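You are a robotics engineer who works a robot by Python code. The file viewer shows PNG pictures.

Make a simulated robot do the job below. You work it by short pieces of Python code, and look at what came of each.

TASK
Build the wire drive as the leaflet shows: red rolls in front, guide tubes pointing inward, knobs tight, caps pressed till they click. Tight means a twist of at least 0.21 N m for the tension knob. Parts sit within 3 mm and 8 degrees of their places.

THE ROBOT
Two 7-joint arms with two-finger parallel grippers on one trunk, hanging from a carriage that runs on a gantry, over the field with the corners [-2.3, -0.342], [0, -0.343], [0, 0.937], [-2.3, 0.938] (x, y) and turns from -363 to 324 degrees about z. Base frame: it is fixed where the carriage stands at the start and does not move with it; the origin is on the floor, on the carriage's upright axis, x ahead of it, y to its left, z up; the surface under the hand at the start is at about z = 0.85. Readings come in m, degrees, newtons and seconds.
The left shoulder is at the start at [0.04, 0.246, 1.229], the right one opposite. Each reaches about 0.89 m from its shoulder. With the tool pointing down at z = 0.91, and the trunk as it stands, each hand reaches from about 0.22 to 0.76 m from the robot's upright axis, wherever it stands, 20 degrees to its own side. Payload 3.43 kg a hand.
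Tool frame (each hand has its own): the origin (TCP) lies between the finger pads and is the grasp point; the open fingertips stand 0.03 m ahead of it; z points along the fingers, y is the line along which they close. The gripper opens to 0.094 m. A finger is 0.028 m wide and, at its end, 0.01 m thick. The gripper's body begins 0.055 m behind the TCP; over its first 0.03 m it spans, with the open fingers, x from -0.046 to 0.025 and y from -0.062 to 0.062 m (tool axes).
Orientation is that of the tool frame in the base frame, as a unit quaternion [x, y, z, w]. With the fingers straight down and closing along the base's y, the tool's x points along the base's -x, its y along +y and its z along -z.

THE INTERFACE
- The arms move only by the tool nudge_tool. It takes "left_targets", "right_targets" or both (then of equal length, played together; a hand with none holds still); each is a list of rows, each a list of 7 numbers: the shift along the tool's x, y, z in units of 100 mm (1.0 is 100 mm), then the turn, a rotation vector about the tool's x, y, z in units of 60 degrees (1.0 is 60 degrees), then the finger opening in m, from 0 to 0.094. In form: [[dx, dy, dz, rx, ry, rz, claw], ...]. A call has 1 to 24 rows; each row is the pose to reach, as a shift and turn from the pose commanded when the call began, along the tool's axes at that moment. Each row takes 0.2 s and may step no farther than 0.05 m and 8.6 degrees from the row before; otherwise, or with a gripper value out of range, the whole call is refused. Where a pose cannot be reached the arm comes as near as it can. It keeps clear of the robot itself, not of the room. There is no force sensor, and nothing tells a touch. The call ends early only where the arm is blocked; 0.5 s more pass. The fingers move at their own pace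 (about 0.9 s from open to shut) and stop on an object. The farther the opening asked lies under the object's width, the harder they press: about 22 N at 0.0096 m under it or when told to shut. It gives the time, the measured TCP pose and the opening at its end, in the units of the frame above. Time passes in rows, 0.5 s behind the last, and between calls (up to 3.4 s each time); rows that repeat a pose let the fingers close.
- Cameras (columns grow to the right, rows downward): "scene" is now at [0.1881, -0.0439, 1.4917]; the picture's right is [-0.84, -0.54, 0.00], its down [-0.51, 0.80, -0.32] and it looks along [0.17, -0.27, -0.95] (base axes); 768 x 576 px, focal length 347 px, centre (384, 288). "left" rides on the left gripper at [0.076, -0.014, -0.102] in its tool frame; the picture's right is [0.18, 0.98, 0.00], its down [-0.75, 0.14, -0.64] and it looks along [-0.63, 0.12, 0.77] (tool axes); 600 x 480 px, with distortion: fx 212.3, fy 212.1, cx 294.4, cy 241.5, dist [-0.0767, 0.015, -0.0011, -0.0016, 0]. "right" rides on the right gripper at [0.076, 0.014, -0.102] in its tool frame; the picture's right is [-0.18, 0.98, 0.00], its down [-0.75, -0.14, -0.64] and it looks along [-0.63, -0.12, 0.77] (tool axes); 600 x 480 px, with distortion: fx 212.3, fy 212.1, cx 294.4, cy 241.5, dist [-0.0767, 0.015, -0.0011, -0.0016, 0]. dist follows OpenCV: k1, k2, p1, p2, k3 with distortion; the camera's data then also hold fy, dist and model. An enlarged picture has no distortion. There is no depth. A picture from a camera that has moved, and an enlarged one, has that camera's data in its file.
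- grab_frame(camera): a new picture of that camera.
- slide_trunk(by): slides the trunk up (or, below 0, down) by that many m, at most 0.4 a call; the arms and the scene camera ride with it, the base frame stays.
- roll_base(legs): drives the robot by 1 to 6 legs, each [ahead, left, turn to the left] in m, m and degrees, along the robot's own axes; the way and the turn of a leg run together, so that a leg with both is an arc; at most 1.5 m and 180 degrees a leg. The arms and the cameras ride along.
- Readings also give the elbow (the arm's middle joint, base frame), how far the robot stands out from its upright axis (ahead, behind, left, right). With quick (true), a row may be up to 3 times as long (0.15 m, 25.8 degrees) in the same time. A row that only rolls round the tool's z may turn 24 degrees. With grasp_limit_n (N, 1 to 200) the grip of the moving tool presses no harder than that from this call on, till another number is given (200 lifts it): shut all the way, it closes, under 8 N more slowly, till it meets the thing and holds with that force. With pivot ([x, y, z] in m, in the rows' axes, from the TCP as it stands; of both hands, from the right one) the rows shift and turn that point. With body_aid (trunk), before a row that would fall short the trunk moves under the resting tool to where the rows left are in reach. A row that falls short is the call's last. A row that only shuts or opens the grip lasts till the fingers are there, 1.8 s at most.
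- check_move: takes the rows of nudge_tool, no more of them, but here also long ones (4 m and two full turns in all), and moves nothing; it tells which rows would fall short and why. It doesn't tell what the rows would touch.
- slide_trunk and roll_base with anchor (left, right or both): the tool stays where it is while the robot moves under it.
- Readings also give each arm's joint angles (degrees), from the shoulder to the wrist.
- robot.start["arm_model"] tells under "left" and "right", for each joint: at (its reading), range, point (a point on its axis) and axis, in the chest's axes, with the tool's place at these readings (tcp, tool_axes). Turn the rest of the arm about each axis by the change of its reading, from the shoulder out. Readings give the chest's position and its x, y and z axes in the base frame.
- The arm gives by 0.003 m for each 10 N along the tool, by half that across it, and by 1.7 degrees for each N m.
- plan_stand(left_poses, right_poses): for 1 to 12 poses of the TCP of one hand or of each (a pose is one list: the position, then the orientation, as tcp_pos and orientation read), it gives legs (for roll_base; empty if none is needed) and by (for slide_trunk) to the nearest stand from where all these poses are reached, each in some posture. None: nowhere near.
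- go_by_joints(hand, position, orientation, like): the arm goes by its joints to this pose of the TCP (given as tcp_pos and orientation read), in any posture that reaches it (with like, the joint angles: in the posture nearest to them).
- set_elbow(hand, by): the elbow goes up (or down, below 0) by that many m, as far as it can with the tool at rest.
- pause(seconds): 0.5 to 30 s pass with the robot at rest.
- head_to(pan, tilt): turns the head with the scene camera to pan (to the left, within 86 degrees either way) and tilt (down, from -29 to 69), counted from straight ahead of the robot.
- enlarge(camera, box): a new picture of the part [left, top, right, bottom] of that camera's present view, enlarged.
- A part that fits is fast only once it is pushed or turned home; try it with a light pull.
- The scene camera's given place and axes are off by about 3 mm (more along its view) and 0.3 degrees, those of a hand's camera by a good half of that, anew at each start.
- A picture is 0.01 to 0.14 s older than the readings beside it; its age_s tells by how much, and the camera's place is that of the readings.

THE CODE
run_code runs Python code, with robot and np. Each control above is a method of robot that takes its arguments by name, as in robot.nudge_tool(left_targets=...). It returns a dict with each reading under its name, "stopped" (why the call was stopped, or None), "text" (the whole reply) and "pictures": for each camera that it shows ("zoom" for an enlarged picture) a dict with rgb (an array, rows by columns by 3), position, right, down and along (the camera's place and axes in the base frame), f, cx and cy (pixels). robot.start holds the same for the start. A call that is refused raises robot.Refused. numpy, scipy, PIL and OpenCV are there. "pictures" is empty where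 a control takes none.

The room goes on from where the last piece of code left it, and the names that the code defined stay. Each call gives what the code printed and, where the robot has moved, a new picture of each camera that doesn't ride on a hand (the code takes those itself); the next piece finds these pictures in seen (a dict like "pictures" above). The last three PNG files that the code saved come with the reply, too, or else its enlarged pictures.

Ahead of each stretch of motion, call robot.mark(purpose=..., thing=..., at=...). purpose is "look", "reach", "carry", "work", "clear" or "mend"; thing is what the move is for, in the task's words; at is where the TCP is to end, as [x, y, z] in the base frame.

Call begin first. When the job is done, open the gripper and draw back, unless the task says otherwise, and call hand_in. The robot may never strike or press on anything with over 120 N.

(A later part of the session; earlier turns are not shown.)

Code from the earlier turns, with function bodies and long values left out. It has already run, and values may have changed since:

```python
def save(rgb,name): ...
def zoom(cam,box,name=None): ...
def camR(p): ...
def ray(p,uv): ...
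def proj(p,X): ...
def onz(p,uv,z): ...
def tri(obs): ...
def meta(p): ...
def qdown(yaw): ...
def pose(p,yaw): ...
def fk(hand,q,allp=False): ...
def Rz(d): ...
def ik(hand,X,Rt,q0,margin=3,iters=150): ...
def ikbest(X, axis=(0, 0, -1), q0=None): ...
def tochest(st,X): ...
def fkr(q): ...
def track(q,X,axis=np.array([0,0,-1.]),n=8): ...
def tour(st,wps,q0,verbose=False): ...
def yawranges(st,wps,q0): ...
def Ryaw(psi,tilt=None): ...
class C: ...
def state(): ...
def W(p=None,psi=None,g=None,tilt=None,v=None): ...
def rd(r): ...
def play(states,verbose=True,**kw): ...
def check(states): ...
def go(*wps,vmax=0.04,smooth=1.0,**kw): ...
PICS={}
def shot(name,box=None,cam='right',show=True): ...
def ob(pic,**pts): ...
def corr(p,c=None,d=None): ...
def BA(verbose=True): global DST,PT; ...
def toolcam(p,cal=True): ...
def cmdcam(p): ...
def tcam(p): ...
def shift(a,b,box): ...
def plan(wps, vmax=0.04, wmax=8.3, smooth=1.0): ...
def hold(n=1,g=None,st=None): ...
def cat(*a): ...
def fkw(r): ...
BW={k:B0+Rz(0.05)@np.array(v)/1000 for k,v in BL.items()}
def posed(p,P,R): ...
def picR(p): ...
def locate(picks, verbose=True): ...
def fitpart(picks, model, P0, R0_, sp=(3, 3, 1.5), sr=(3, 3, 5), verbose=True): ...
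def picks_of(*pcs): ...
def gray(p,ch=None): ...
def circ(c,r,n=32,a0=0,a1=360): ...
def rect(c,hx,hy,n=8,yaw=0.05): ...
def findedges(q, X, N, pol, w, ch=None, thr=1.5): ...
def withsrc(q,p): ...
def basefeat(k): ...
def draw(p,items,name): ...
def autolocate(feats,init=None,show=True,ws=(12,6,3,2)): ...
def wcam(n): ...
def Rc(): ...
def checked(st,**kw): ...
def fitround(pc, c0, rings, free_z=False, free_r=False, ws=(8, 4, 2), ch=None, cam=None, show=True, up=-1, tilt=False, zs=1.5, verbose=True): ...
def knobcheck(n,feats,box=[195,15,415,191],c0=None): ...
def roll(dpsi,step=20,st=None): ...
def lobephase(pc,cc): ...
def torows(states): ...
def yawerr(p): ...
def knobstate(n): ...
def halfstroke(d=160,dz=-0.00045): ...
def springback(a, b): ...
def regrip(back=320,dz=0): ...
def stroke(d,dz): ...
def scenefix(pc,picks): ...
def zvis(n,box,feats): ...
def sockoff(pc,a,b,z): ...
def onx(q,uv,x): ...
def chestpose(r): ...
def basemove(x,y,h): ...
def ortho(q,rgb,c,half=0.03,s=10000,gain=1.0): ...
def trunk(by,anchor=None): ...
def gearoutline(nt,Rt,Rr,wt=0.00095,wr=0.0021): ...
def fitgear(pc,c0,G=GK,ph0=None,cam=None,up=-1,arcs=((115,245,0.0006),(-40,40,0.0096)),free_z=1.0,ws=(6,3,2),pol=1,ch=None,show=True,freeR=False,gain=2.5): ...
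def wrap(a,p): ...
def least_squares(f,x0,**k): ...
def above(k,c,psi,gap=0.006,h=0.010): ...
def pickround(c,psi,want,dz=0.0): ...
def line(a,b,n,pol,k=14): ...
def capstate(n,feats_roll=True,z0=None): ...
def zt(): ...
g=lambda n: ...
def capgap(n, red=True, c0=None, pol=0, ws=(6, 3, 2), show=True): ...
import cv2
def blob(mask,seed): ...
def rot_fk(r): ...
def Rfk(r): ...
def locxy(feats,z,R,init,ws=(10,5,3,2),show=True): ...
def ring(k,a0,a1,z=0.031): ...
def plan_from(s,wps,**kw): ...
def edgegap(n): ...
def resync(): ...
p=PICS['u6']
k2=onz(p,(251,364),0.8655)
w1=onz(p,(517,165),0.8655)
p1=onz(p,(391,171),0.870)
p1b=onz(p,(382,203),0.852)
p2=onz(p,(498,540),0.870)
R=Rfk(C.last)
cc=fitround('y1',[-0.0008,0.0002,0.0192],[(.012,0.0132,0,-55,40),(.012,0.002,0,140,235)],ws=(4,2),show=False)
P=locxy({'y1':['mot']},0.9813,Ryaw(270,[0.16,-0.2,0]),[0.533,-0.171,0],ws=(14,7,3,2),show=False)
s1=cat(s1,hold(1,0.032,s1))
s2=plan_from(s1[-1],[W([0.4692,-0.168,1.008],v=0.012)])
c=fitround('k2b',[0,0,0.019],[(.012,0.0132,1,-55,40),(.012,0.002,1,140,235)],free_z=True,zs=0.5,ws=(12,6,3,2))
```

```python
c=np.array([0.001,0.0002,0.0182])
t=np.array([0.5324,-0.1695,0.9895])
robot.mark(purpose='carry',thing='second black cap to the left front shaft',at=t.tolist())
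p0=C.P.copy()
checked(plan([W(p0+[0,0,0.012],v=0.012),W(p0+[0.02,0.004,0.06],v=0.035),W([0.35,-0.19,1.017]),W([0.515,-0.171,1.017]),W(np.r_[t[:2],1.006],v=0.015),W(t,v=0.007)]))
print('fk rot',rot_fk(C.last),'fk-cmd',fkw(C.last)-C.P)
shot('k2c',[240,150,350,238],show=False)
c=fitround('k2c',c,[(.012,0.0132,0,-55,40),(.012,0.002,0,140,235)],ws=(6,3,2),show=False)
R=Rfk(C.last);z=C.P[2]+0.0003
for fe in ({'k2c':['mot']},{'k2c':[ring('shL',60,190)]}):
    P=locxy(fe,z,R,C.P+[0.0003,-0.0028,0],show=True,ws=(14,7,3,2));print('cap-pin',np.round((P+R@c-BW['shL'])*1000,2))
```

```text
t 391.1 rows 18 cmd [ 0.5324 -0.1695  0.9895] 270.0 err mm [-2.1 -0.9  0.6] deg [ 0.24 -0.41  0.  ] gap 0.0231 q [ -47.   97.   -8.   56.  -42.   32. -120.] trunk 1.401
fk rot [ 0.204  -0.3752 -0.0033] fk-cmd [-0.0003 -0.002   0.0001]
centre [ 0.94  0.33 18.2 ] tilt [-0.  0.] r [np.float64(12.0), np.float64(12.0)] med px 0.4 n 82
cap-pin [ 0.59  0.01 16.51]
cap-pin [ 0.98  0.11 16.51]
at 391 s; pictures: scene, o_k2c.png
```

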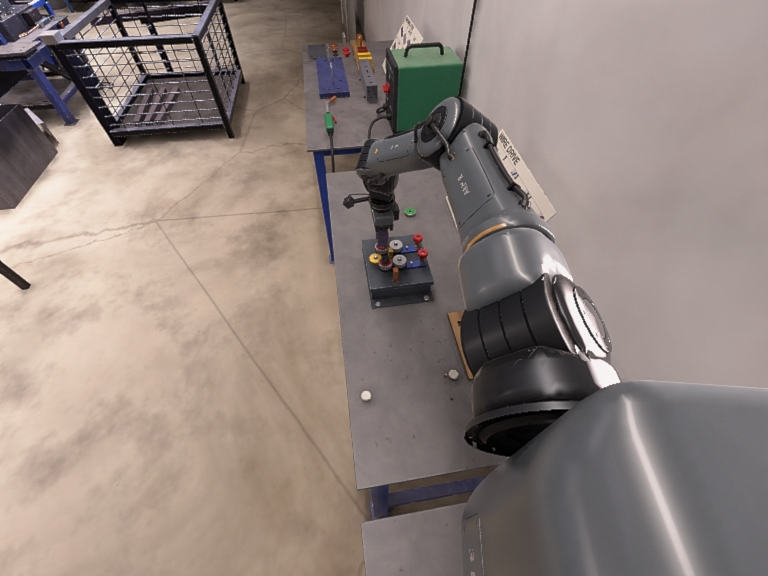

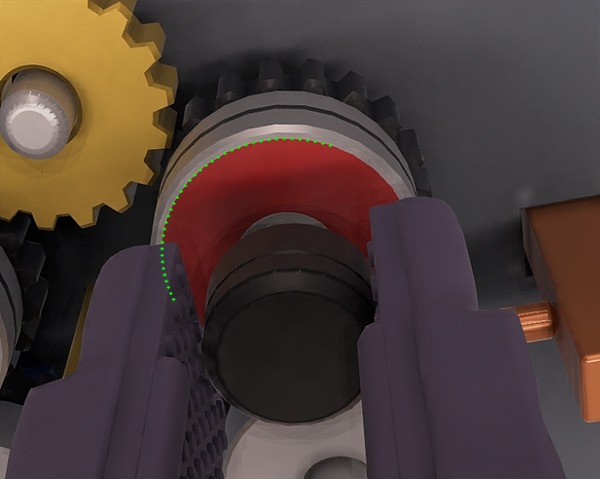

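```python
robot.mark(purpose='work',thing='black cap on the left front shaft (press home)',at=[0.5316,-0.1695,0.979])
st=plan([W([0.5316,-0.1695,0.9875],v=0.002),W([0.5316,-0.1695,0.9735],v=0.003)])
checked(cat(st,hold(1,0.0,st)));zc=zt()
print('fk rot',rot_fk(C.last),'fk-cmd',fkw(C.last)-C.P)
shot('k2d',[240,150,350,238],show=False);capgap('k2d',c0=c,ws=(10,5,2));print(edgegap('k2c'),edgegap('k2d'))
```

```text
t 392.8 rows 8 cmd [ 0.5316 -0.1695  0.9735] 270.0 err mm [0.5 0.  4.9] deg [ 0.16 -0.    0.  ] gap 0.0235 q [ -57.   99.   -3.   56.  -36.   34. -115.] trunk 1.4027
cmd z 0.9735 give mm 4.7 tool z 0.9782 tips above deck 34.6
fk rot [-0.0694 -0.1243  0.0151] fk-cmd [-0.0003 -0.0008  0.0056]
k2d cap in tool [-0.6 -0.4 18.4] cap top above roll face 16.81
[139.2 212.   72.8] [178.5 231.4  52.9]
at 393 s; pictures: scene, o_k2d.png
```

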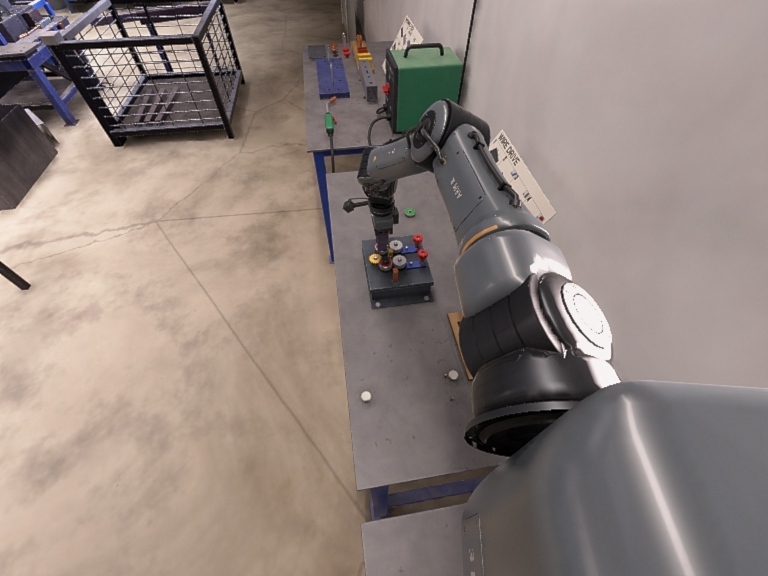

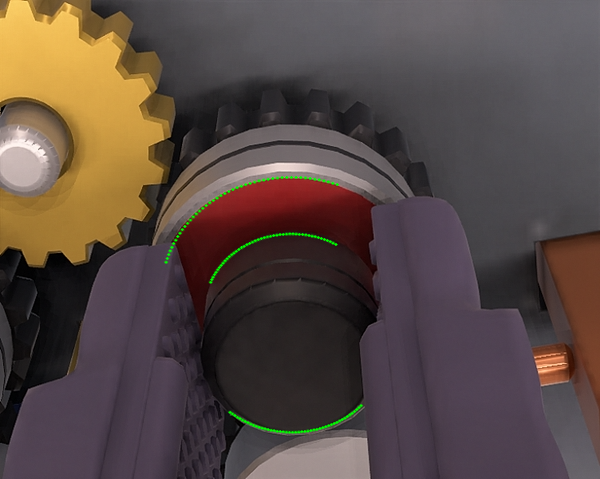

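```python
def lightpull(n,zc,up=0.0024):
    play(plan([W(np.r_[C.P[:2],zc-0.0003])],vmax=0.005))
    shot(n+'a',[240,150,350,238],show=False)
    play(cat(hold(2),plan([W(np.r_[C.P[:2],zc+up])],vmax=0.0015)),grasp_limit_n=4);zt()
    shot(n+'b',[240,150,350,238],show=False)
    a,b=[cv2.cvtColor(PICS[n+k]['rgb'].astype(np.uint8),cv2.COLOR_RGB2GRAY).astype(np.float32) for k in 'ab']
    def sh(y0,y1,x0,x1):
        m=cv2.matchTemplate(b[y0-20:y1+20,x0-8:x1+8],a[y0:y1,x0:x1],cv2.TM_CCOEFF_NORMED);i=np.unravel_index(m.argmax(),m.shape);return int(i[0]-20),int(i[1]-8)
    print('shift px: roll',sh(110,200,230,360),'cap',sh(250,330,235,345))
    save(np.hstack([g(n+'a'),g(n+'b')]),'cmp.png')
robot.mark(purpose='work',thing='black cap on the left front shaft (light pull)',at=[0.5316,-0.1695,0.9805])
lightpull('k2e',zc)
print(edgegap('k2ea'),edgegap('k2eb'))
```

```text
t 393.5 rows 2 cmd [ 0.5316 -0.1695  0.9779] 270.0 err mm [ 0.3 -0.1  0.5] deg [ 0.08 -0.41  0.  ] gap 0.0232 q [ -56.   99.   -4.   56.  -36.   34. -115.] trunk 1.4022
t 394.9 rows 5 cmd [ 0.5316 -0.1695  0.9806] 270.0 err mm [ 0.5 -0.8 -0.6] deg [ 0.24 -0.41  0.  ] gap 0.0239 q [ -55.   99.   -4.   56.  -37.   34. -116.] trunk 1.4025
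cmd z 0.9806 give mm -1.0 tool z 0.9797 tips above deck 36.1
shift px: roll (-3, 0) cap (-5, 1)
[180.  233.5  53.5] [176.2 229.4  53.1]
at 395 s; pictures: scene, cmp.png
```

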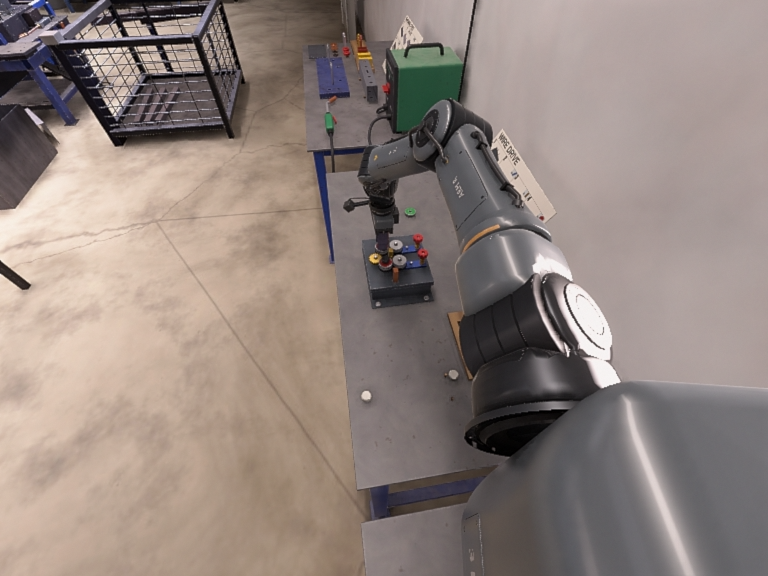

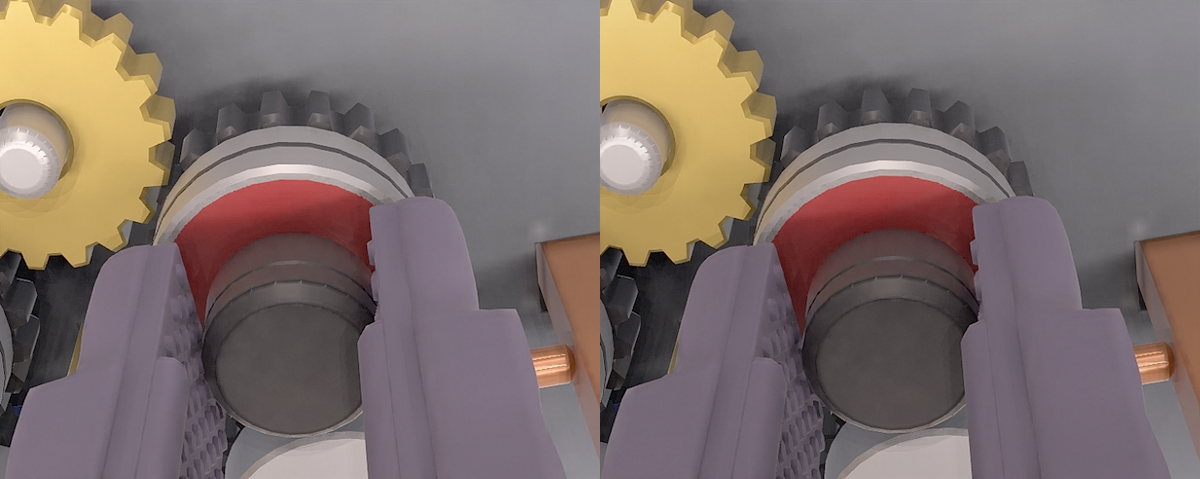

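```python
def release(thing):
    robot.mark(purpose='clear',thing=thing,at=[float(C.P[0]),float(C.P[1]),1.01])
    s1=hold(1,0.032)
    s2=plan_from(s1[-1],[W(np.r_[C.P[:2],1.01],v=0.012)])
    checked(cat(s1,s2),grasp_limit_n=200)
release('black cap on the left front shaft')
shot('b_r',[240,150,350,238],show=False)
robot.mark(purpose='reach',thing='first white cap',at=[0.138,-0.2895,0.887])
checked(plan([W([0.36,-0.215,1.014],270,0.04),W([0.18,-0.275,0.965]),W([0.138,-0.2895,0.93],v=0.025),W([0.138,-0.2895,0.903],v=0.012)]))
shot('w1a',[250,155,340,227],show=False)
c=fitround('w1a',[0,0,0.036],[(.012,0.0132,0,-65,-15),(.012,0.0132,0,15,60),(.012,0.002,-1,110,250)],free_z=True,zs=0.7,ws=(24,12,6,3,2))
save(g('b_r'),'b_r.png');shot('w1af',[200,120,400,280])
```

```text
t 397.1 rows 5 cmd [ 0.5316 -0.1695  1.01  ] 270.0 err mm [-1.  -2.7  1.1] deg [ 0.16 -0.32  0.  ] gap 0.0317 q [ -28.   93.  -14.   54.  -56.   25. -131.] trunk 1.4035
t 400.7 rows 15 cmd [ 0.138  -0.2895  0.903 ] 270.0 err mm [-1.6 -1.5 -3. ] deg [ 0.16 -0.32  0.  ] gap 0.0398 q [   1.   99.  -97.  126.    7.  -26. -107.] trunk 1.4038
centre [ 1.5   1.04 32.3 ] tilt [-0. -0.] r [np.float64(12.0), np.float64(12.0), np.float64(12.0)] med px 0.38 n 144
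at 401 s; pictures: scene, o_w1a.png, b_r.png, w1af.png
```

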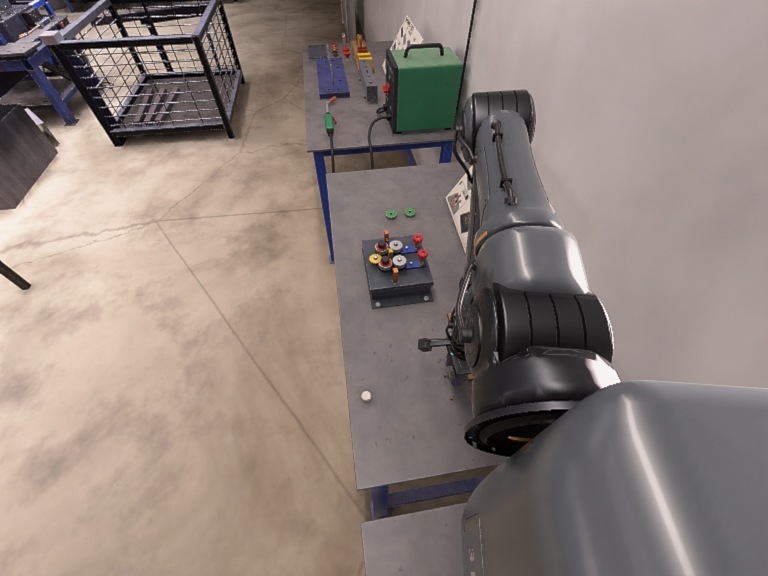

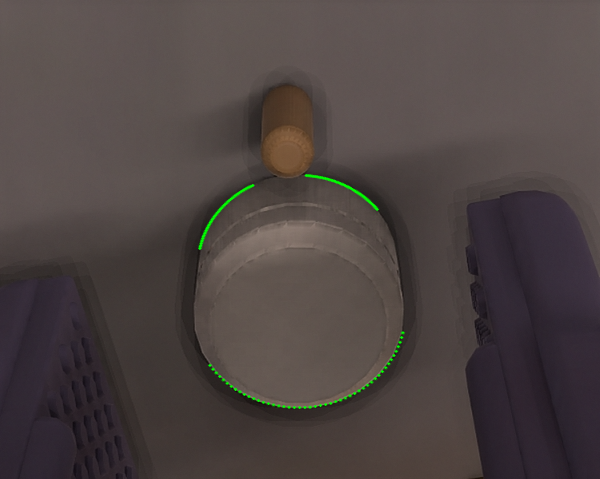

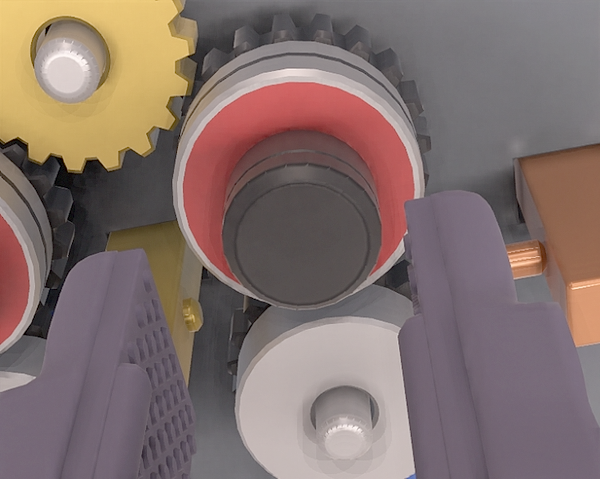

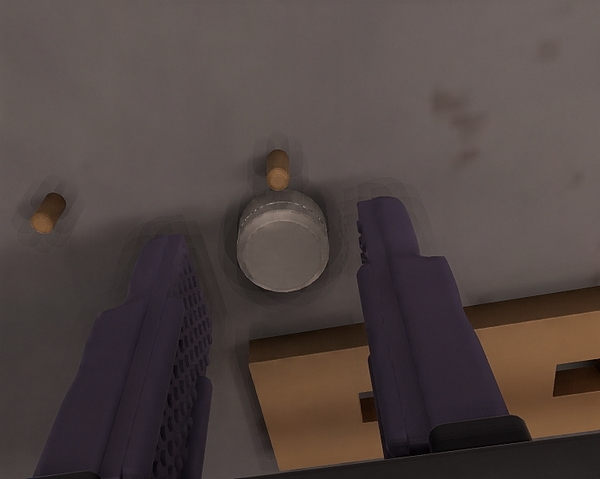

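```python
print(fkw(C.last)-C.P)
pickround(c,270,[0,0,0.0185])
shot('w1b_',[240,150,350,238],show=False)
c=fitround('w1b_',[0,0,0.0188],[(.012,0.0132,0,-55,-12),(.012,0.0132,0,15,40),(.012,0.002,-1,140,235)],free_z=True,zs=0.5,ws=(12,6,3,2))
```

```text
[-0.0006  0.0004 -0.002 ]
t 402.5 rows 5 cmd [ 0.1391 -0.2873  0.8892] 270.0 err mm [-1.4 -0.6 -1.2] deg [ 0.24 -0.41  0.  ] gap 0.0229 q [   1.   97.  -96.  123.    6.  -26. -107.] trunk 1.4038
centre [-1.53  0.45 18.11] tilt [-0. -0.] r [np.float64(12.0), np.float64(12.0), np.float64(12.0)] med px 0.19 n 142
at 403 s; pictures: scene, o_w1b_.png
```

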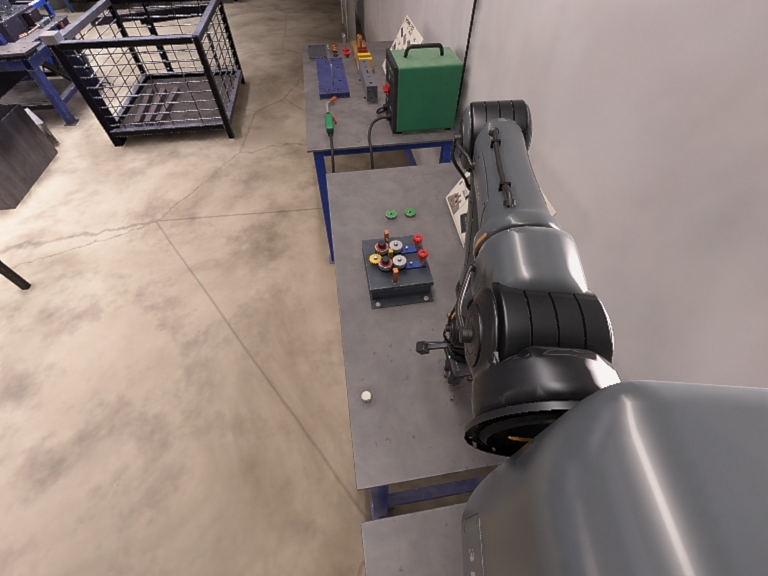

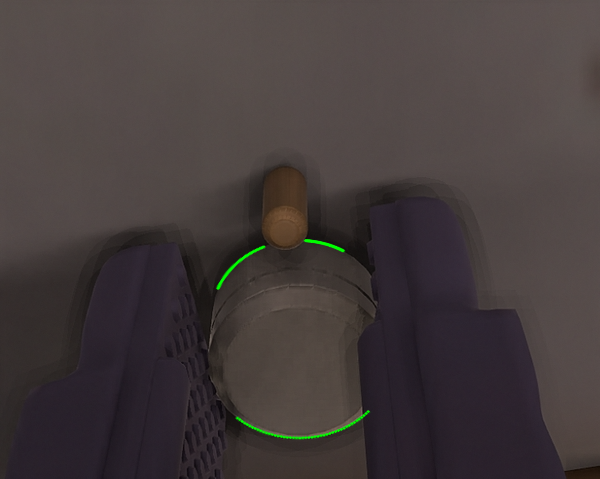

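```python
c=fitround('w1b_',[-0.0027,0.0002,0.020],[(.012,0.0132,0,-55,-12),(.012,0.0132,0,15,40),(.012,0.002,-1,140,235)],ws=(4,2),show=False)
t=np.array([0.5316,-0.1695-0.0424+0.001-c[0],0.9915])
robot.mark(purpose='carry',thing='first white cap to the left arm pin',at=t.tolist())
p0=C.P.copy()
checked(plan([W(p0+[0,0,0.012],v=0.012),W(p0+[0,0,0.03],v=0.025),W(p0+[0.03,0.012,0.07],v=0.04),W([0.35,-0.228,1.017]),W([0.515,t[1]-0.001,1.017]),W(np.r_[t[:2],1.007],v=0.015),W(t,v=0.007)]))
print('fk rot',rot_fk(C.last),'fk-cmd',fkw(C.last)-C.P)
shot('w1c_',[240,150,350,238],show=False);shot('w1d_',[200,85,350,205],show=False);shot('w1s_',[378,228,408,258],cam='scene',show=False)
c=fitround('w1c_',c,[(.012,0.0132,0,-55,40),(.012,0.002,0,140,235)],ws=(4,2),show=True)
R=Rfk(C.last);z=C.P[2]+0.0003
for fe in ({'w1d_':['mot']},):
    P=locxy(fe,z,R,C.P+[0.0003,-0.0028,0],show=True,ws=(14,7,3,2));print('cap-pin',np.round((P+R@c-BW['pinL'])*1000,2))
save(g('w1s_'),'w1s_.png')
```

```text
centre [-2.48  0.24 20.  ] tilt [ 0. -0.] r [np.float64(12.0), np.float64(12.0), np.float64(12.0)] med px 0.29 n 143
t 406.5 rows 17 cmd [ 0.5316 -0.2084  0.9915] 270.0 err mm [-1.  -0.9 -0.4] deg [ 0.24 -0.41  0.  ] gap 0.0229 q [ -16.   96.  -40.   57.  -41.   32. -123.] trunk 1.4045
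fk rot [ 0.2147 -0.2987  0.0943] fk-cmd [-0.0007 -0.002  -0.0002]
centre [-2.64 -0.15 20.  ] tilt [ 0. -0.] r [np.float64(12.0), np.float64(12.0)] med px 1.38 n 95
cap-pin [-1.97  0.53 16.99]
at 406 s; pictures: scene, o_w1c_.png, o_w1d_.png, w1s_.png
```

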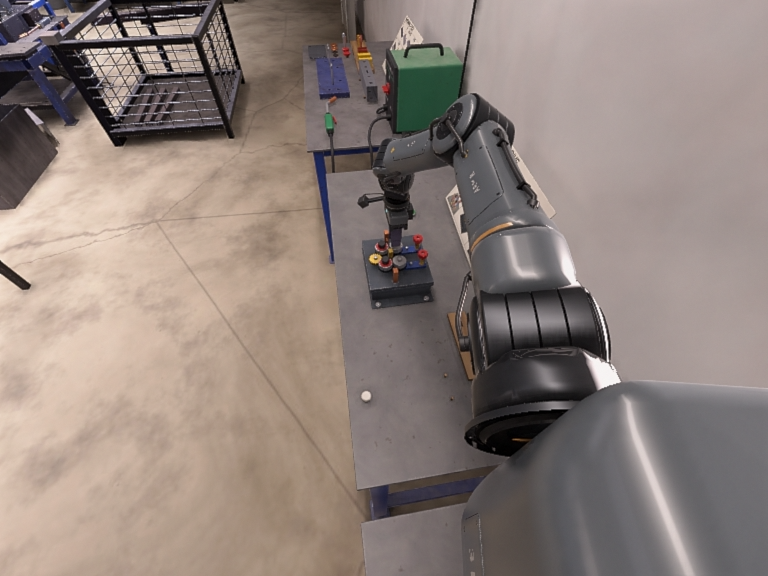

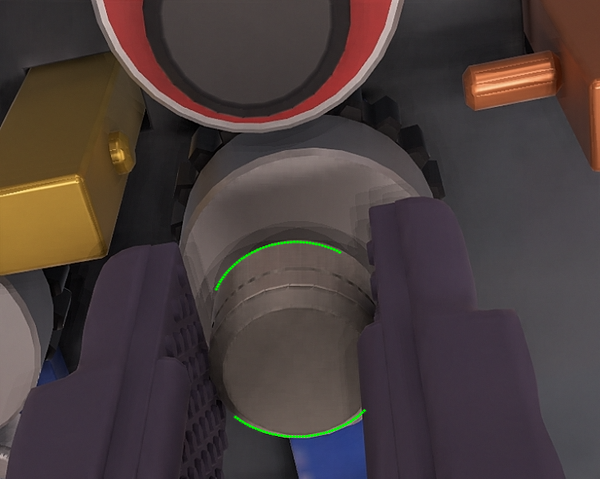

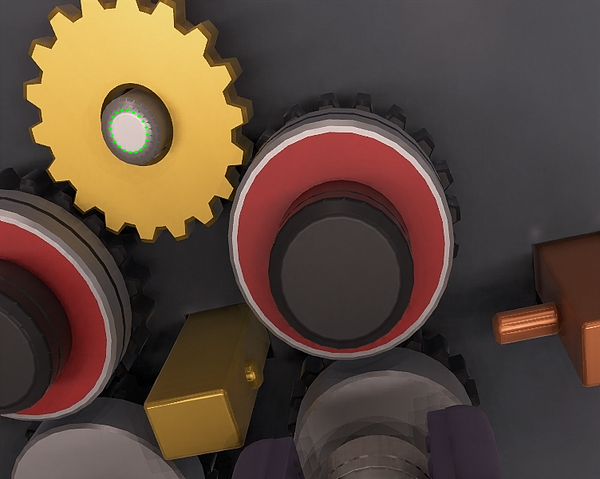

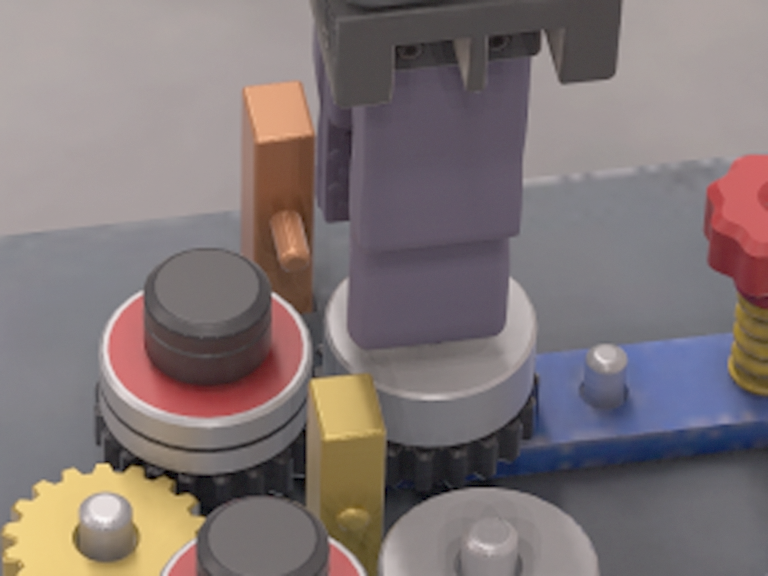

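```python
xy=C.P[:2]+[0.0015,-0.0005]
robot.mark(purpose='work',thing='white cap on the left arm pin (press home)',at=[float(xy[0]),float(xy[1]),0.981])
st=plan([W(np.r_[xy,0.9897],v=0.0015),W(np.r_[xy,0.975],v=0.003)])
checked(cat(st,hold(1,0.0,st)));zc=zt()
print('fk rot',rot_fk(C.last),'fk-cmd',fkw(C.last)-C.P)
shot('w1e_',[240,150,350,238],show=False);shot('w1f_',[200,85,350,205],show=False)
c=fitround('w1e_',[-0.0025,0.0002,0.0195],[(.012,0.0132,0,-55,40),(.012,0.002,0,-55,40)],ws=(8,4,2),show=True)
R=Rfk(C.last);P=locxy({'w1f_':['mot']},zc+0.0005,R,C.P+[-0.001,-0.0028,0],show=False,ws=(14,7,3,2));print('cap-pin',np.round((P+R@c-BW['pinL'])*1000,2))
```

```text
t 408.4 rows 9 cmd [ 0.5331 -0.2089  0.975 ] 270.0 err mm [-1.3 -1.2  5.7] deg [0.08 0.08 0.  ] gap 0.0229 q [ -12.   89.  -30.   49.  -55.   25. -136.] trunk 1.4045
cmd z 0.975 give mm 5.7 tool z 0.9807 tips above deck 37.1
fk rot [ 0.0971  0.2086 -0.0507] fk-cmd [-0.0012 -0.0007  0.0067]
centre [-2.67  0.29 19.5 ] tilt [-0.  0.] r [np.float64(12.0), np.float64(12.0)] med px 0.71 n 93
cap-pin [0.2  0.48 6.86]
at 408 s; pictures: scene, o_w1e_.png
```

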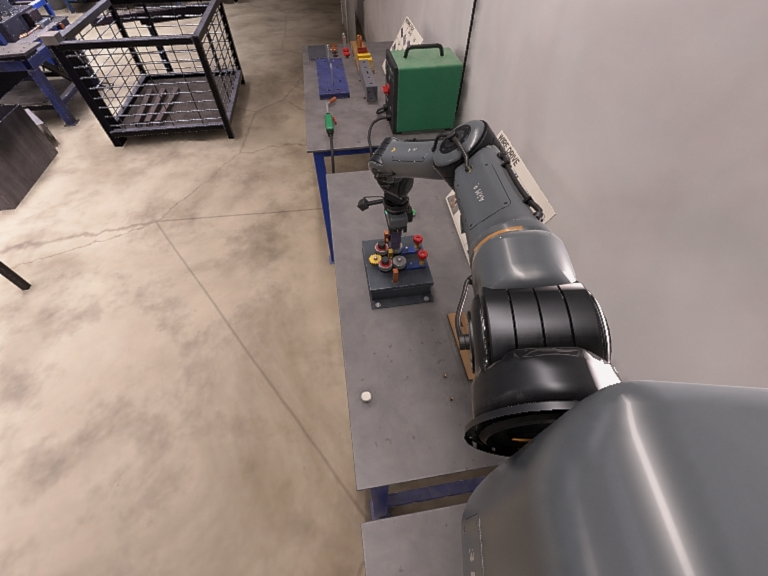

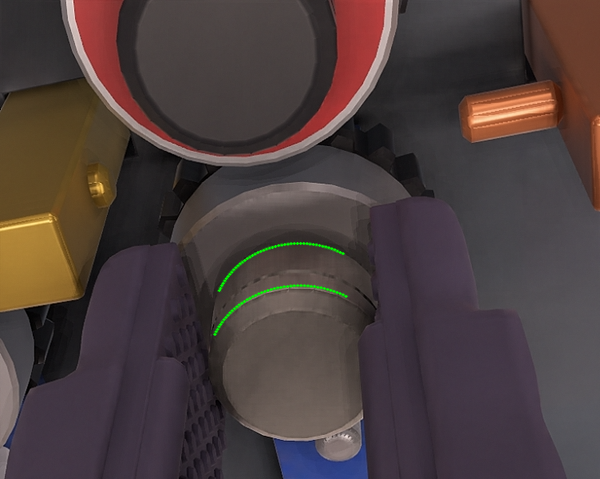

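```python
robot.mark(purpose='work',thing='white cap on the left arm pin (light pull)',at=[float(C.P[0]),float(C.P[1]),0.983])
lightpull('w1g',zc)
```

```text
t 409.2 rows 3 cmd [ 0.5331 -0.2089  0.9804] 270.0 err mm [-1.4 -1.3  0.2] deg [ 0.24  0.08 -0.08] gap 0.0231 q [ -14.   91.  -33.   52.  -50.   28. -131.] trunk 1.3998
t 410.4 rows 5 cmd [ 0.5331 -0.2089  0.9831] 270.0 err mm [-1.5 -1.4 -2.5] deg [ 0.24 -0.24  0.08] gap 0.0236 q [ -18.   93.  -33.   54.  -45.   30. -127.] trunk 1.3999
cmd z 0.9831 give mm -3.1 tool z 0.98 tips above deck 36.4
shift px: roll (0, -1) cap (0, 0)
at 410 s; pictures: scene, cmp.png
```

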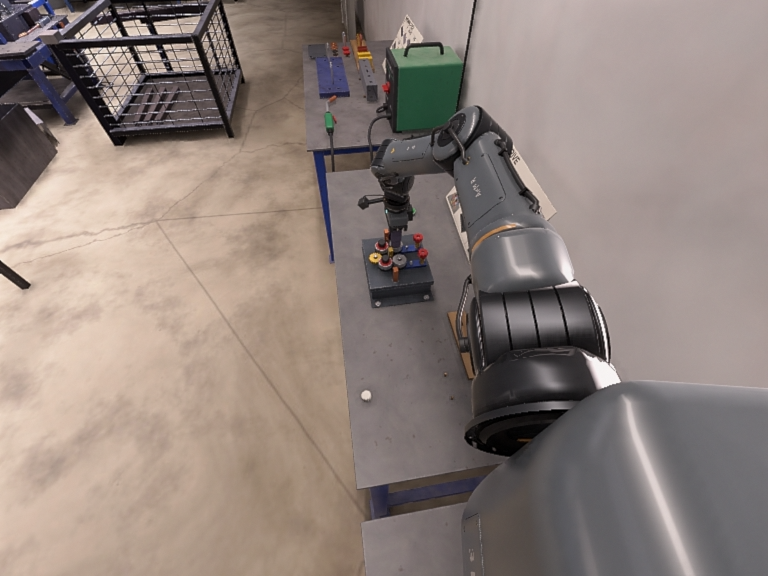

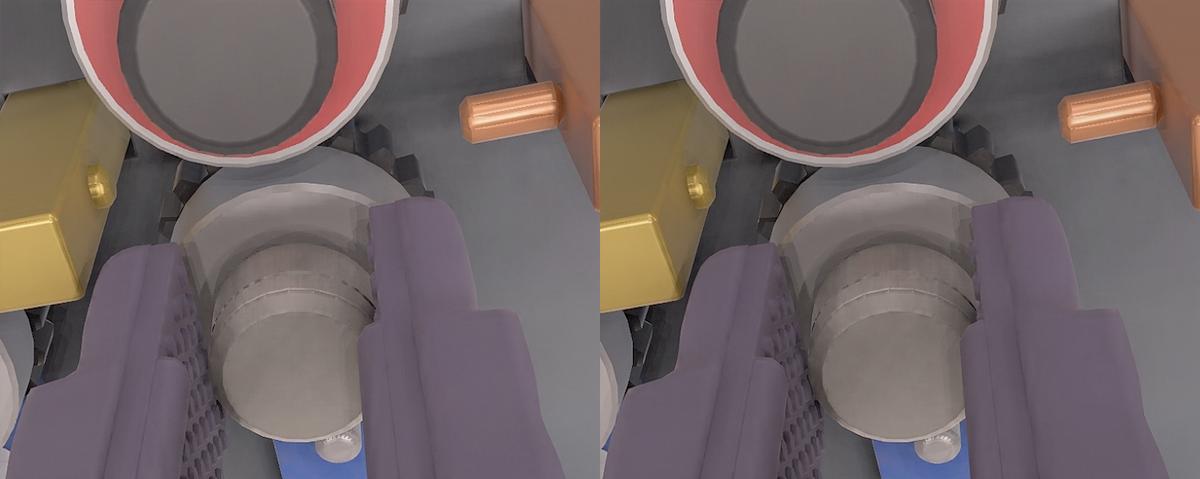

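```python
def shifts(na,nb):
    a,b=[cv2.cvtColor(PICS[k]['rgb'].astype(np.uint8),cv2.COLOR_RGB2GRAY).astype(np.float32) for k in (na,nb)]
    def sh(y0,y1,x0,x1):
        m=cv2.matchTemplate(b[y0-25:y1+25,x0-8:x1+8],a[y0:y1,x0:x1],cv2.TM_CCOEFF_NORMED);i=np.unravel_index(m.argmax(),m.shape);return int(i[0]-25),int(i[1]-8)
    print('shift px: roll',sh(120,205,230,360),'cap',sh(262,335,235,345));save(np.hstack([g(na),g(nb)]),'cmp.png')
play(plan([W(C.P+[0,0,0.003])],vmax=0.0015));zt()
shot('w1h',[240,150,350,238],show=False);shifts('w1ga','w1h')
```

```text
t 411.5 rows 3 cmd [ 0.5331 -0.2089  0.9861] 270.0 err mm [-1.2 -1.5 -1.8] deg [ 0.24 -0.08  0.08] gap 0.0232 q [ -18.   94.  -35.   55.  -44.   31. -126.] trunk 1.4
cmd z 0.9861 give mm -2.9 tool z 0.9831 tips above deck 39.5
shift px: roll (-13, -2) cap (-16, 0)
at 412 s; pictures: scene, cmp.png
```

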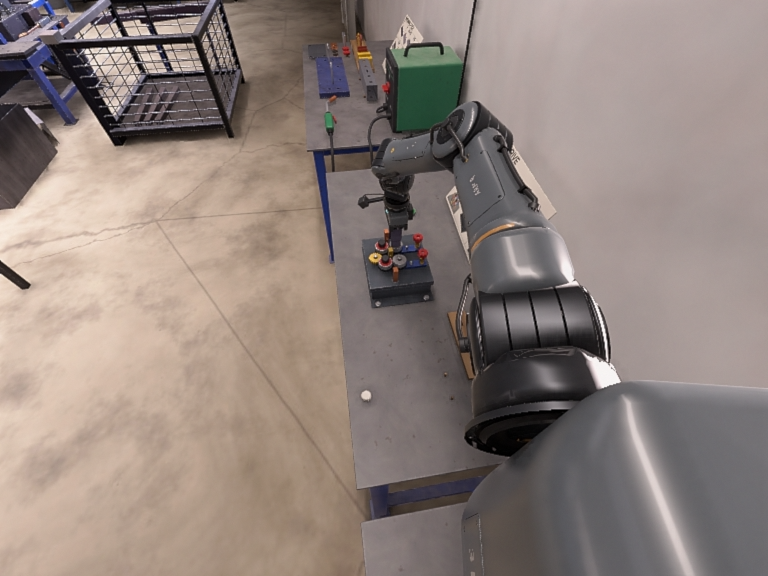

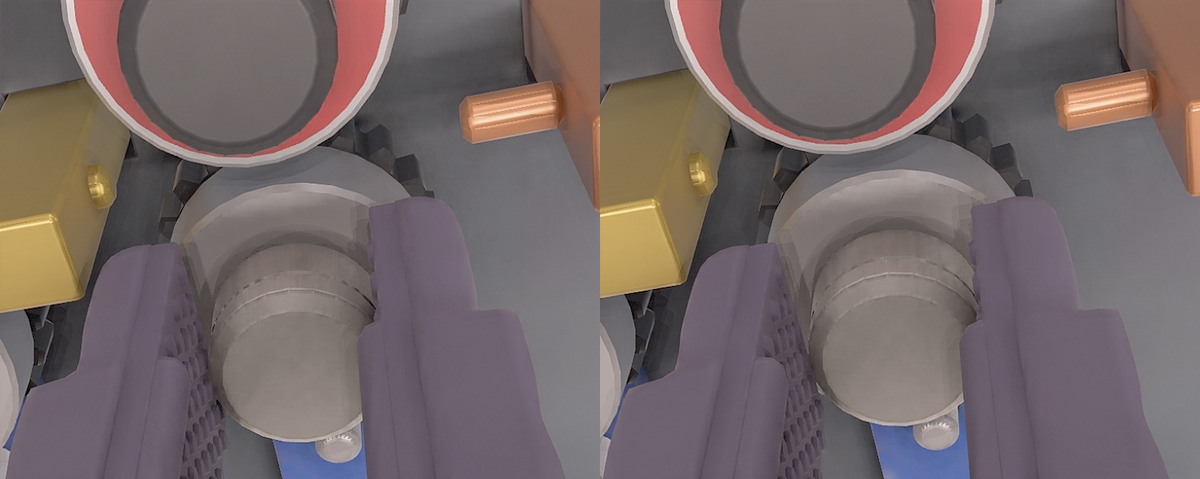

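```python
release('white cap on the left arm pin')
shot('c_r',[220,130,370,250],show=False)
robot.mark(purpose='reach',thing='second white cap',at=[0.1175,-0.0653,0.887])
checked(plan([W([0.36,-0.155,1.016],270,0.04),W([0.16,-0.08,0.965]),W([0.1175,-0.0653,0.93],v=0.025),W([0.1175,-0.0653,0.903],v=0.012)]))
shot('w2a',[250,155,340,227],show=False)
c=fitround('w2a',[0,0,0.035],[(.012,0.0132,0,-65,60),(.012,0.002,-1,110,250)],free_z=True,zs=0.5,ws=(24,12,6,3,2))
print(fkw(C.last)-C.P)
save(g('c_r'),'c_r.png')
```

```text
t 413.3 rows 4 cmd [ 0.5331 -0.2089  1.01  ] 270.0 err mm [-0.8 -2.2 -0.8] deg [ 0.24 -0.24  0.08] gap 0.0325 q [ -11.  100.  -47.   60.  -38.   34. -120.] trunk 1.4
t 416.9 rows 16 cmd [ 0.1175 -0.0653  0.903 ] 270.0 err mm [ 0.7 -1.   1.2] deg [ 0.24 -0.24  0.08] gap 0.0405 q [  3.  79. -48. 122. -54. -32. -77.] trunk 1.4
centre [ 0.21  0.13 34.96] tilt [-0. -0.] r [np.float64(12.0), np.float64(12.0)] med px 0.36 n 96
[ 0.0006 -0.0007  0.    ]
at 417 s; pictures: scene, o_w2a.png, c_r.png
```

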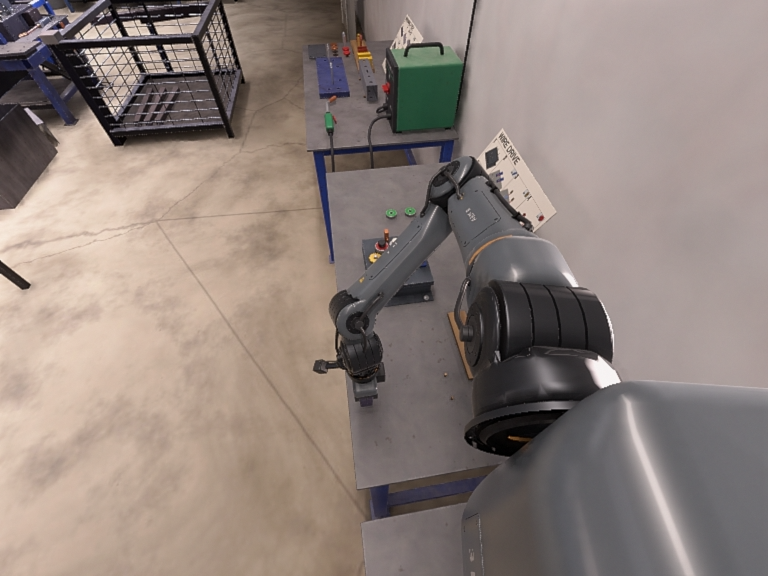

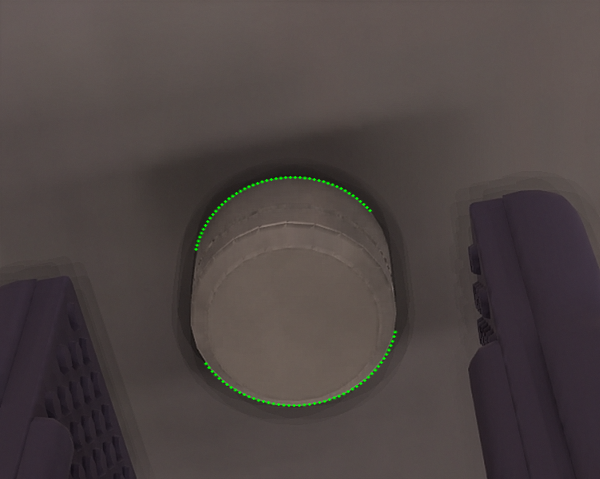

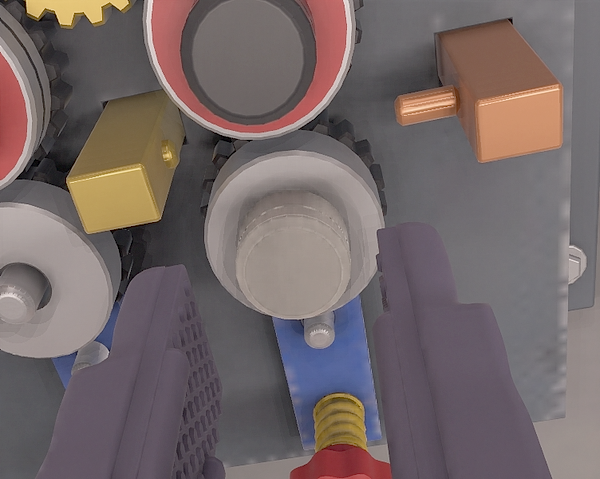

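```python
st=plan([W(C.P+[0.0004,-0.0006,-0.0162],270)],vmax=0.005);checked(cat(st,hold(1,0.0,st)))
print(fkw(C.last)-C.P)
shot('w2b',[240,150,350,238],show=False)
c=fitround('w2b',[0,0,0.0193],[(.012,0.0132,0,-55,40),(.012,0.002,-1,140,235)],ws=(12,6,3,2))
```

```text
t 418.8 rows 6 cmd [ 0.1179 -0.0659  0.8868] 270.0 err mm [ 0.3  0.5 -1.9] deg [ 0.24 -0.24  0.08] gap 0.0231 q [  2.  77. -48. 119. -52. -32. -80.] trunk 1.4
[ 0.0004 -0.0005 -0.0017]
centre [-1.34 -0.29 19.3 ] tilt [ 0. -0.] r [np.float64(12.0), np.float64(12.0)] med px 1.14 n 94
at 419 s; pictures: scene, o_w2b.png
```

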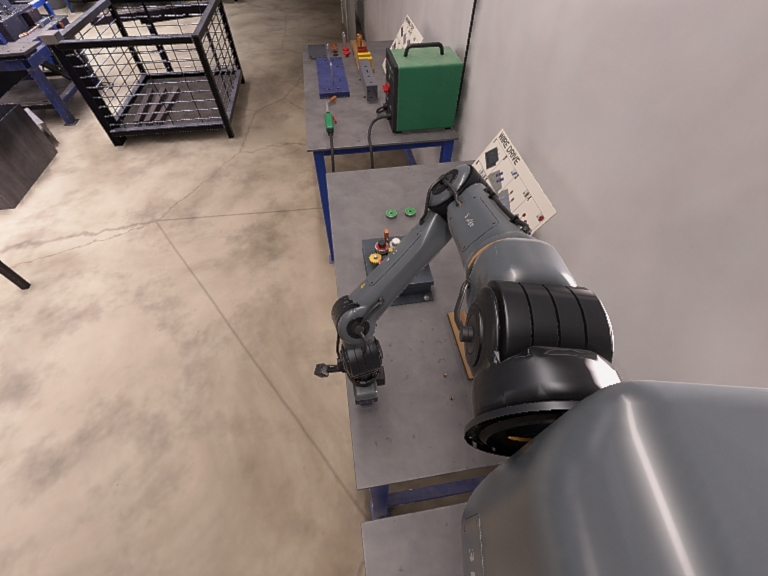

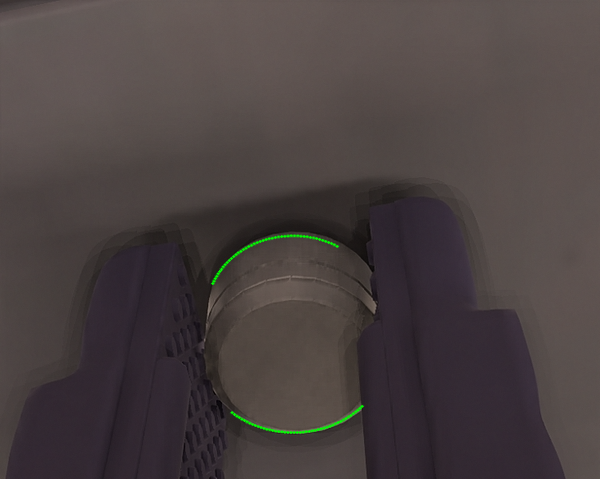

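```python
c=fitround('w2b',[-0.0004,0,0.0178],[(.012,0.0132,-1,-55,40),(.012,0.002,-1,140,235)],ws=(6,3,2),show=False);c[1]=0.0002
t=np.array([0.4697,-0.2096-0.0008-c[0],0.9895])
robot.mark(purpose='carry',thing='second white cap to the right arm pin',at=t.tolist())
p0=C.P.copy()
checked(plan([W(p0+[0,0,0.012],v=0.012),W(p0+[0.02,-0.008,0.06],v=0.035),W([0.34,-0.17,1.017]),W([0.455,t[1]+0.003,1.017]),W(np.r_[t[:2],1.006],v=0.015),W(t,v=0.007)]))
print('fk rot',rot_fk(C.last),'fk-cmd',fkw(C.last)-C.P)
shot('w2c_',[240,150,350,238],show=False);shot('w2d_',[250,85,400,205],show=False)
fitround('w2c_',c,[(.012,0.0132,0,-55,40),(.012,0.002,0,-55,40)],ws=(4,2),show=True)
R=Rfk(C.last);z=0.5*(fkw(C.last)[2]+C.last['right_tcp_pos'][2])
P=locxy({'w2d_':['mot']},z,R,C.P+[0.0003,-0.0028,0],show=True,ws=(14,7,3,2));print('cap-pin',np.round((P+R@c-BW['pinR'])*1000,2))
# check of the right arm pin's place from the picture taken over the left pin
p=PICS['c_r']
```

```text
centre [-0.31  0.14 17.8 ] tilt [ 0. -0.] r [np.float64(12.0), np.float64(12.0)] med px 0.82 n 96
t 422.4 rows 16 cmd [ 0.4697 -0.2101  0.9895] 270.0 err mm [-0.2 -0.8 -0.7] deg [ 0.24 -0.24  0.08] gap 0.0229 q [  -4.  106.  -63.   80.  -24.   26. -106.] trunk 1.4002
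fk rot [ 0.338  -0.1085  0.0777] fk-cmd [-0.0004 -0.002  -0.0014]
centre [-0.18  0.3  17.8 ] tilt [0. 0.] r [np.float64(12.0), np.float64(12.0)] med px 0.56 n 94
cap-pin [ 0.77 -0.58 15.84]
at 422 s; pictures: scene, o_w2c_.png, o_w2d_.png
```

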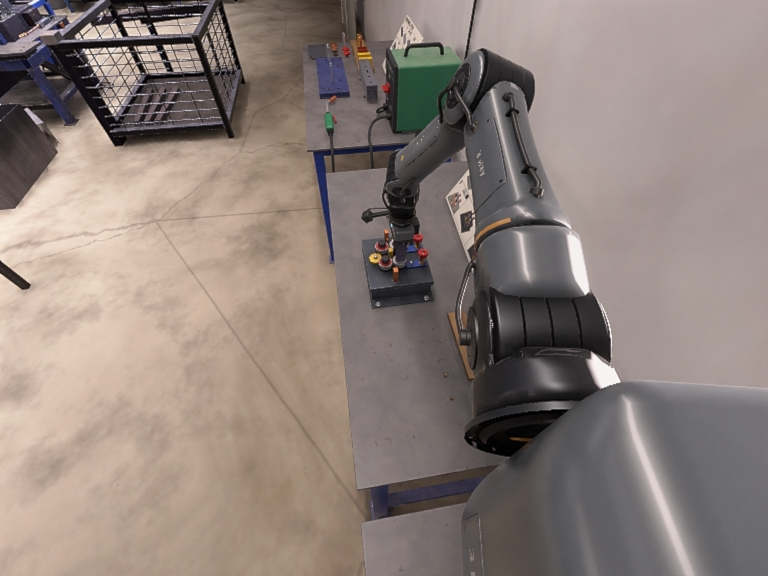

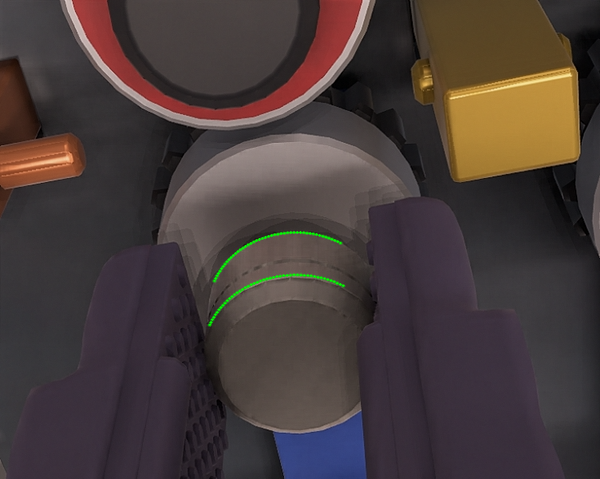

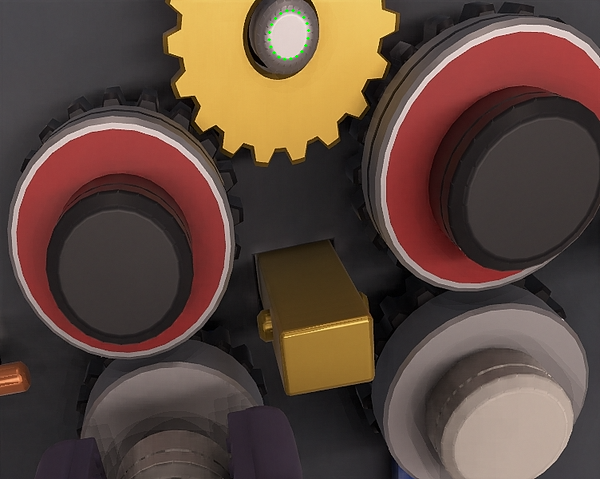

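```python
xy=C.P[:2]+[-0.0007,0.0007]
robot.mark(purpose='work',thing='white cap on the right arm pin (press home)',at=[float(xy[0]),float(xy[1]),0.979])
st=plan([W(np.r_[xy,0.988],v=0.0015),W(np.r_[xy,0.9738],v=0.003)])
checked(cat(st,hold(1,0.0,st)));zc=zt()
print('fk rot',rot_fk(C.last),'fk-cmd',fkw(C.last)-C.P)
shot('w2e_',[240,150,350,238],show=False);shot('w2f_',[250,85,400,205],show=False)
c=fitround('w2e_',[-0.0003,0.0002,0.0176],[(.012,0.0132,0,-55,40),(.012,0.002,0,-55,40)],ws=(8,4,2),show=True)
R=Rfk(C.last);P=locxy({'w2f_':['mot']},zc+0.0005,R,C.P+[-0.0005,-0.0028,0],show=False,ws=(14,7,3,2));print('cap-pin',np.round((P+R@c-BW['pinR'])*1000,2))
```

```text
t 424.1 rows 8 cmd [ 0.469  -0.2094  0.9738] 270.0 err mm [-1.3 -2.4  5.2] deg [0.24 0.24 0.16] gap 0.0229 q [  -5.  105.  -62.   78.  -25.   25. -107.] trunk 1.4017
cmd z 0.9738 give mm 5.2 tool z 0.979 tips above deck 35.4
fk rot [0.212  0.1883 0.1251] fk-cmd [-0.0011 -0.0013  0.0063]
centre [-0.33  0.33 17.6 ] tilt [-0.  0.] r [np.float64(12.0), np.float64(12.0)] med px 0.52 n 96
cap-pin [0.18 0.4  7.1 ]
at 424 s; pictures: scene, o_w2e_.png
```

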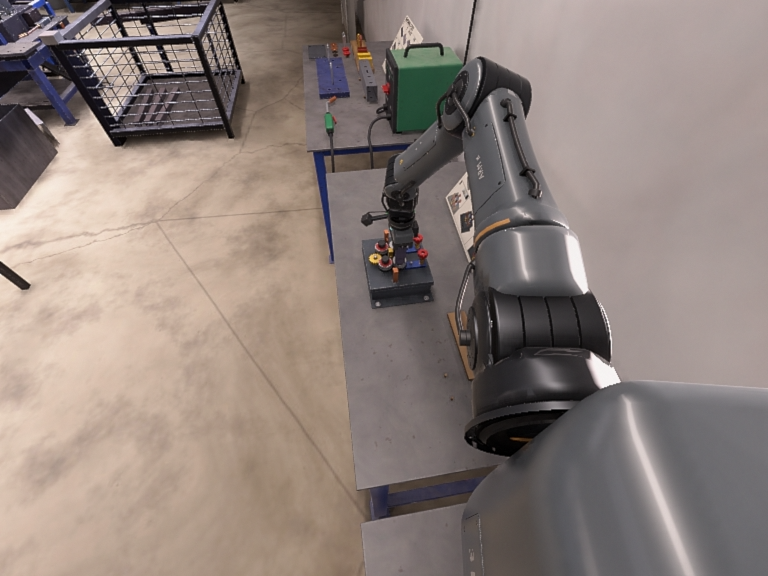

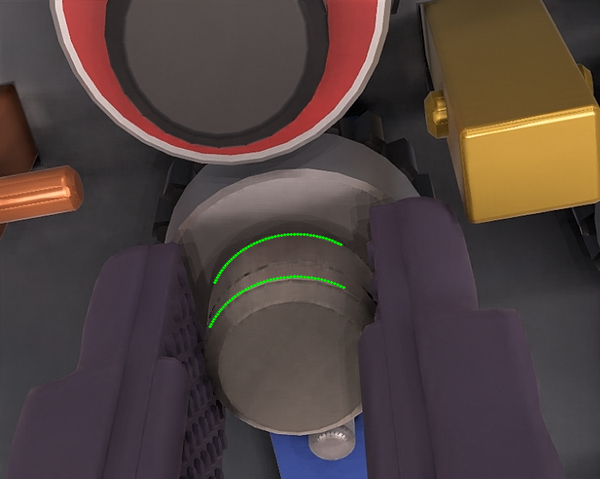

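```python
robot.mark(purpose='work',thing='white cap on the right arm pin (light pull)',at=[float(C.P[0]),float(C.P[1]),0.984])
lightpull('w2g',zc,up=0.005);shifts('w2ga','w2gb')
```

```text
t 424.7 rows 2 cmd [ 0.469  -0.2094  0.9787] 270.0 err mm [-1.5 -2.4  0.2] deg [ 0.32 -0.    0.16] gap 0.0229 q [  -5.  105.  -62.   79.  -25.   25. -107.] trunk 1.4013
t 426.5 rows 7 cmd [ 0.469  -0.2094  0.984 ] 270.0 err mm [-1.1 -0.5 -2.5] deg [ 0.41 -0.24  0.32] gap 0.0236 q [  -5.  105.  -62.   79.  -24.   25. -107.] trunk 1.4016
cmd z 0.984 give mm -3.2 tool z 0.9808 tips above deck 37.2
shift px: roll (-6, 0) cap (-7, 0)
shift px: roll (-6, 0) cap (-7, 0)
at 427 s; pictures: scene, cmp.png
```

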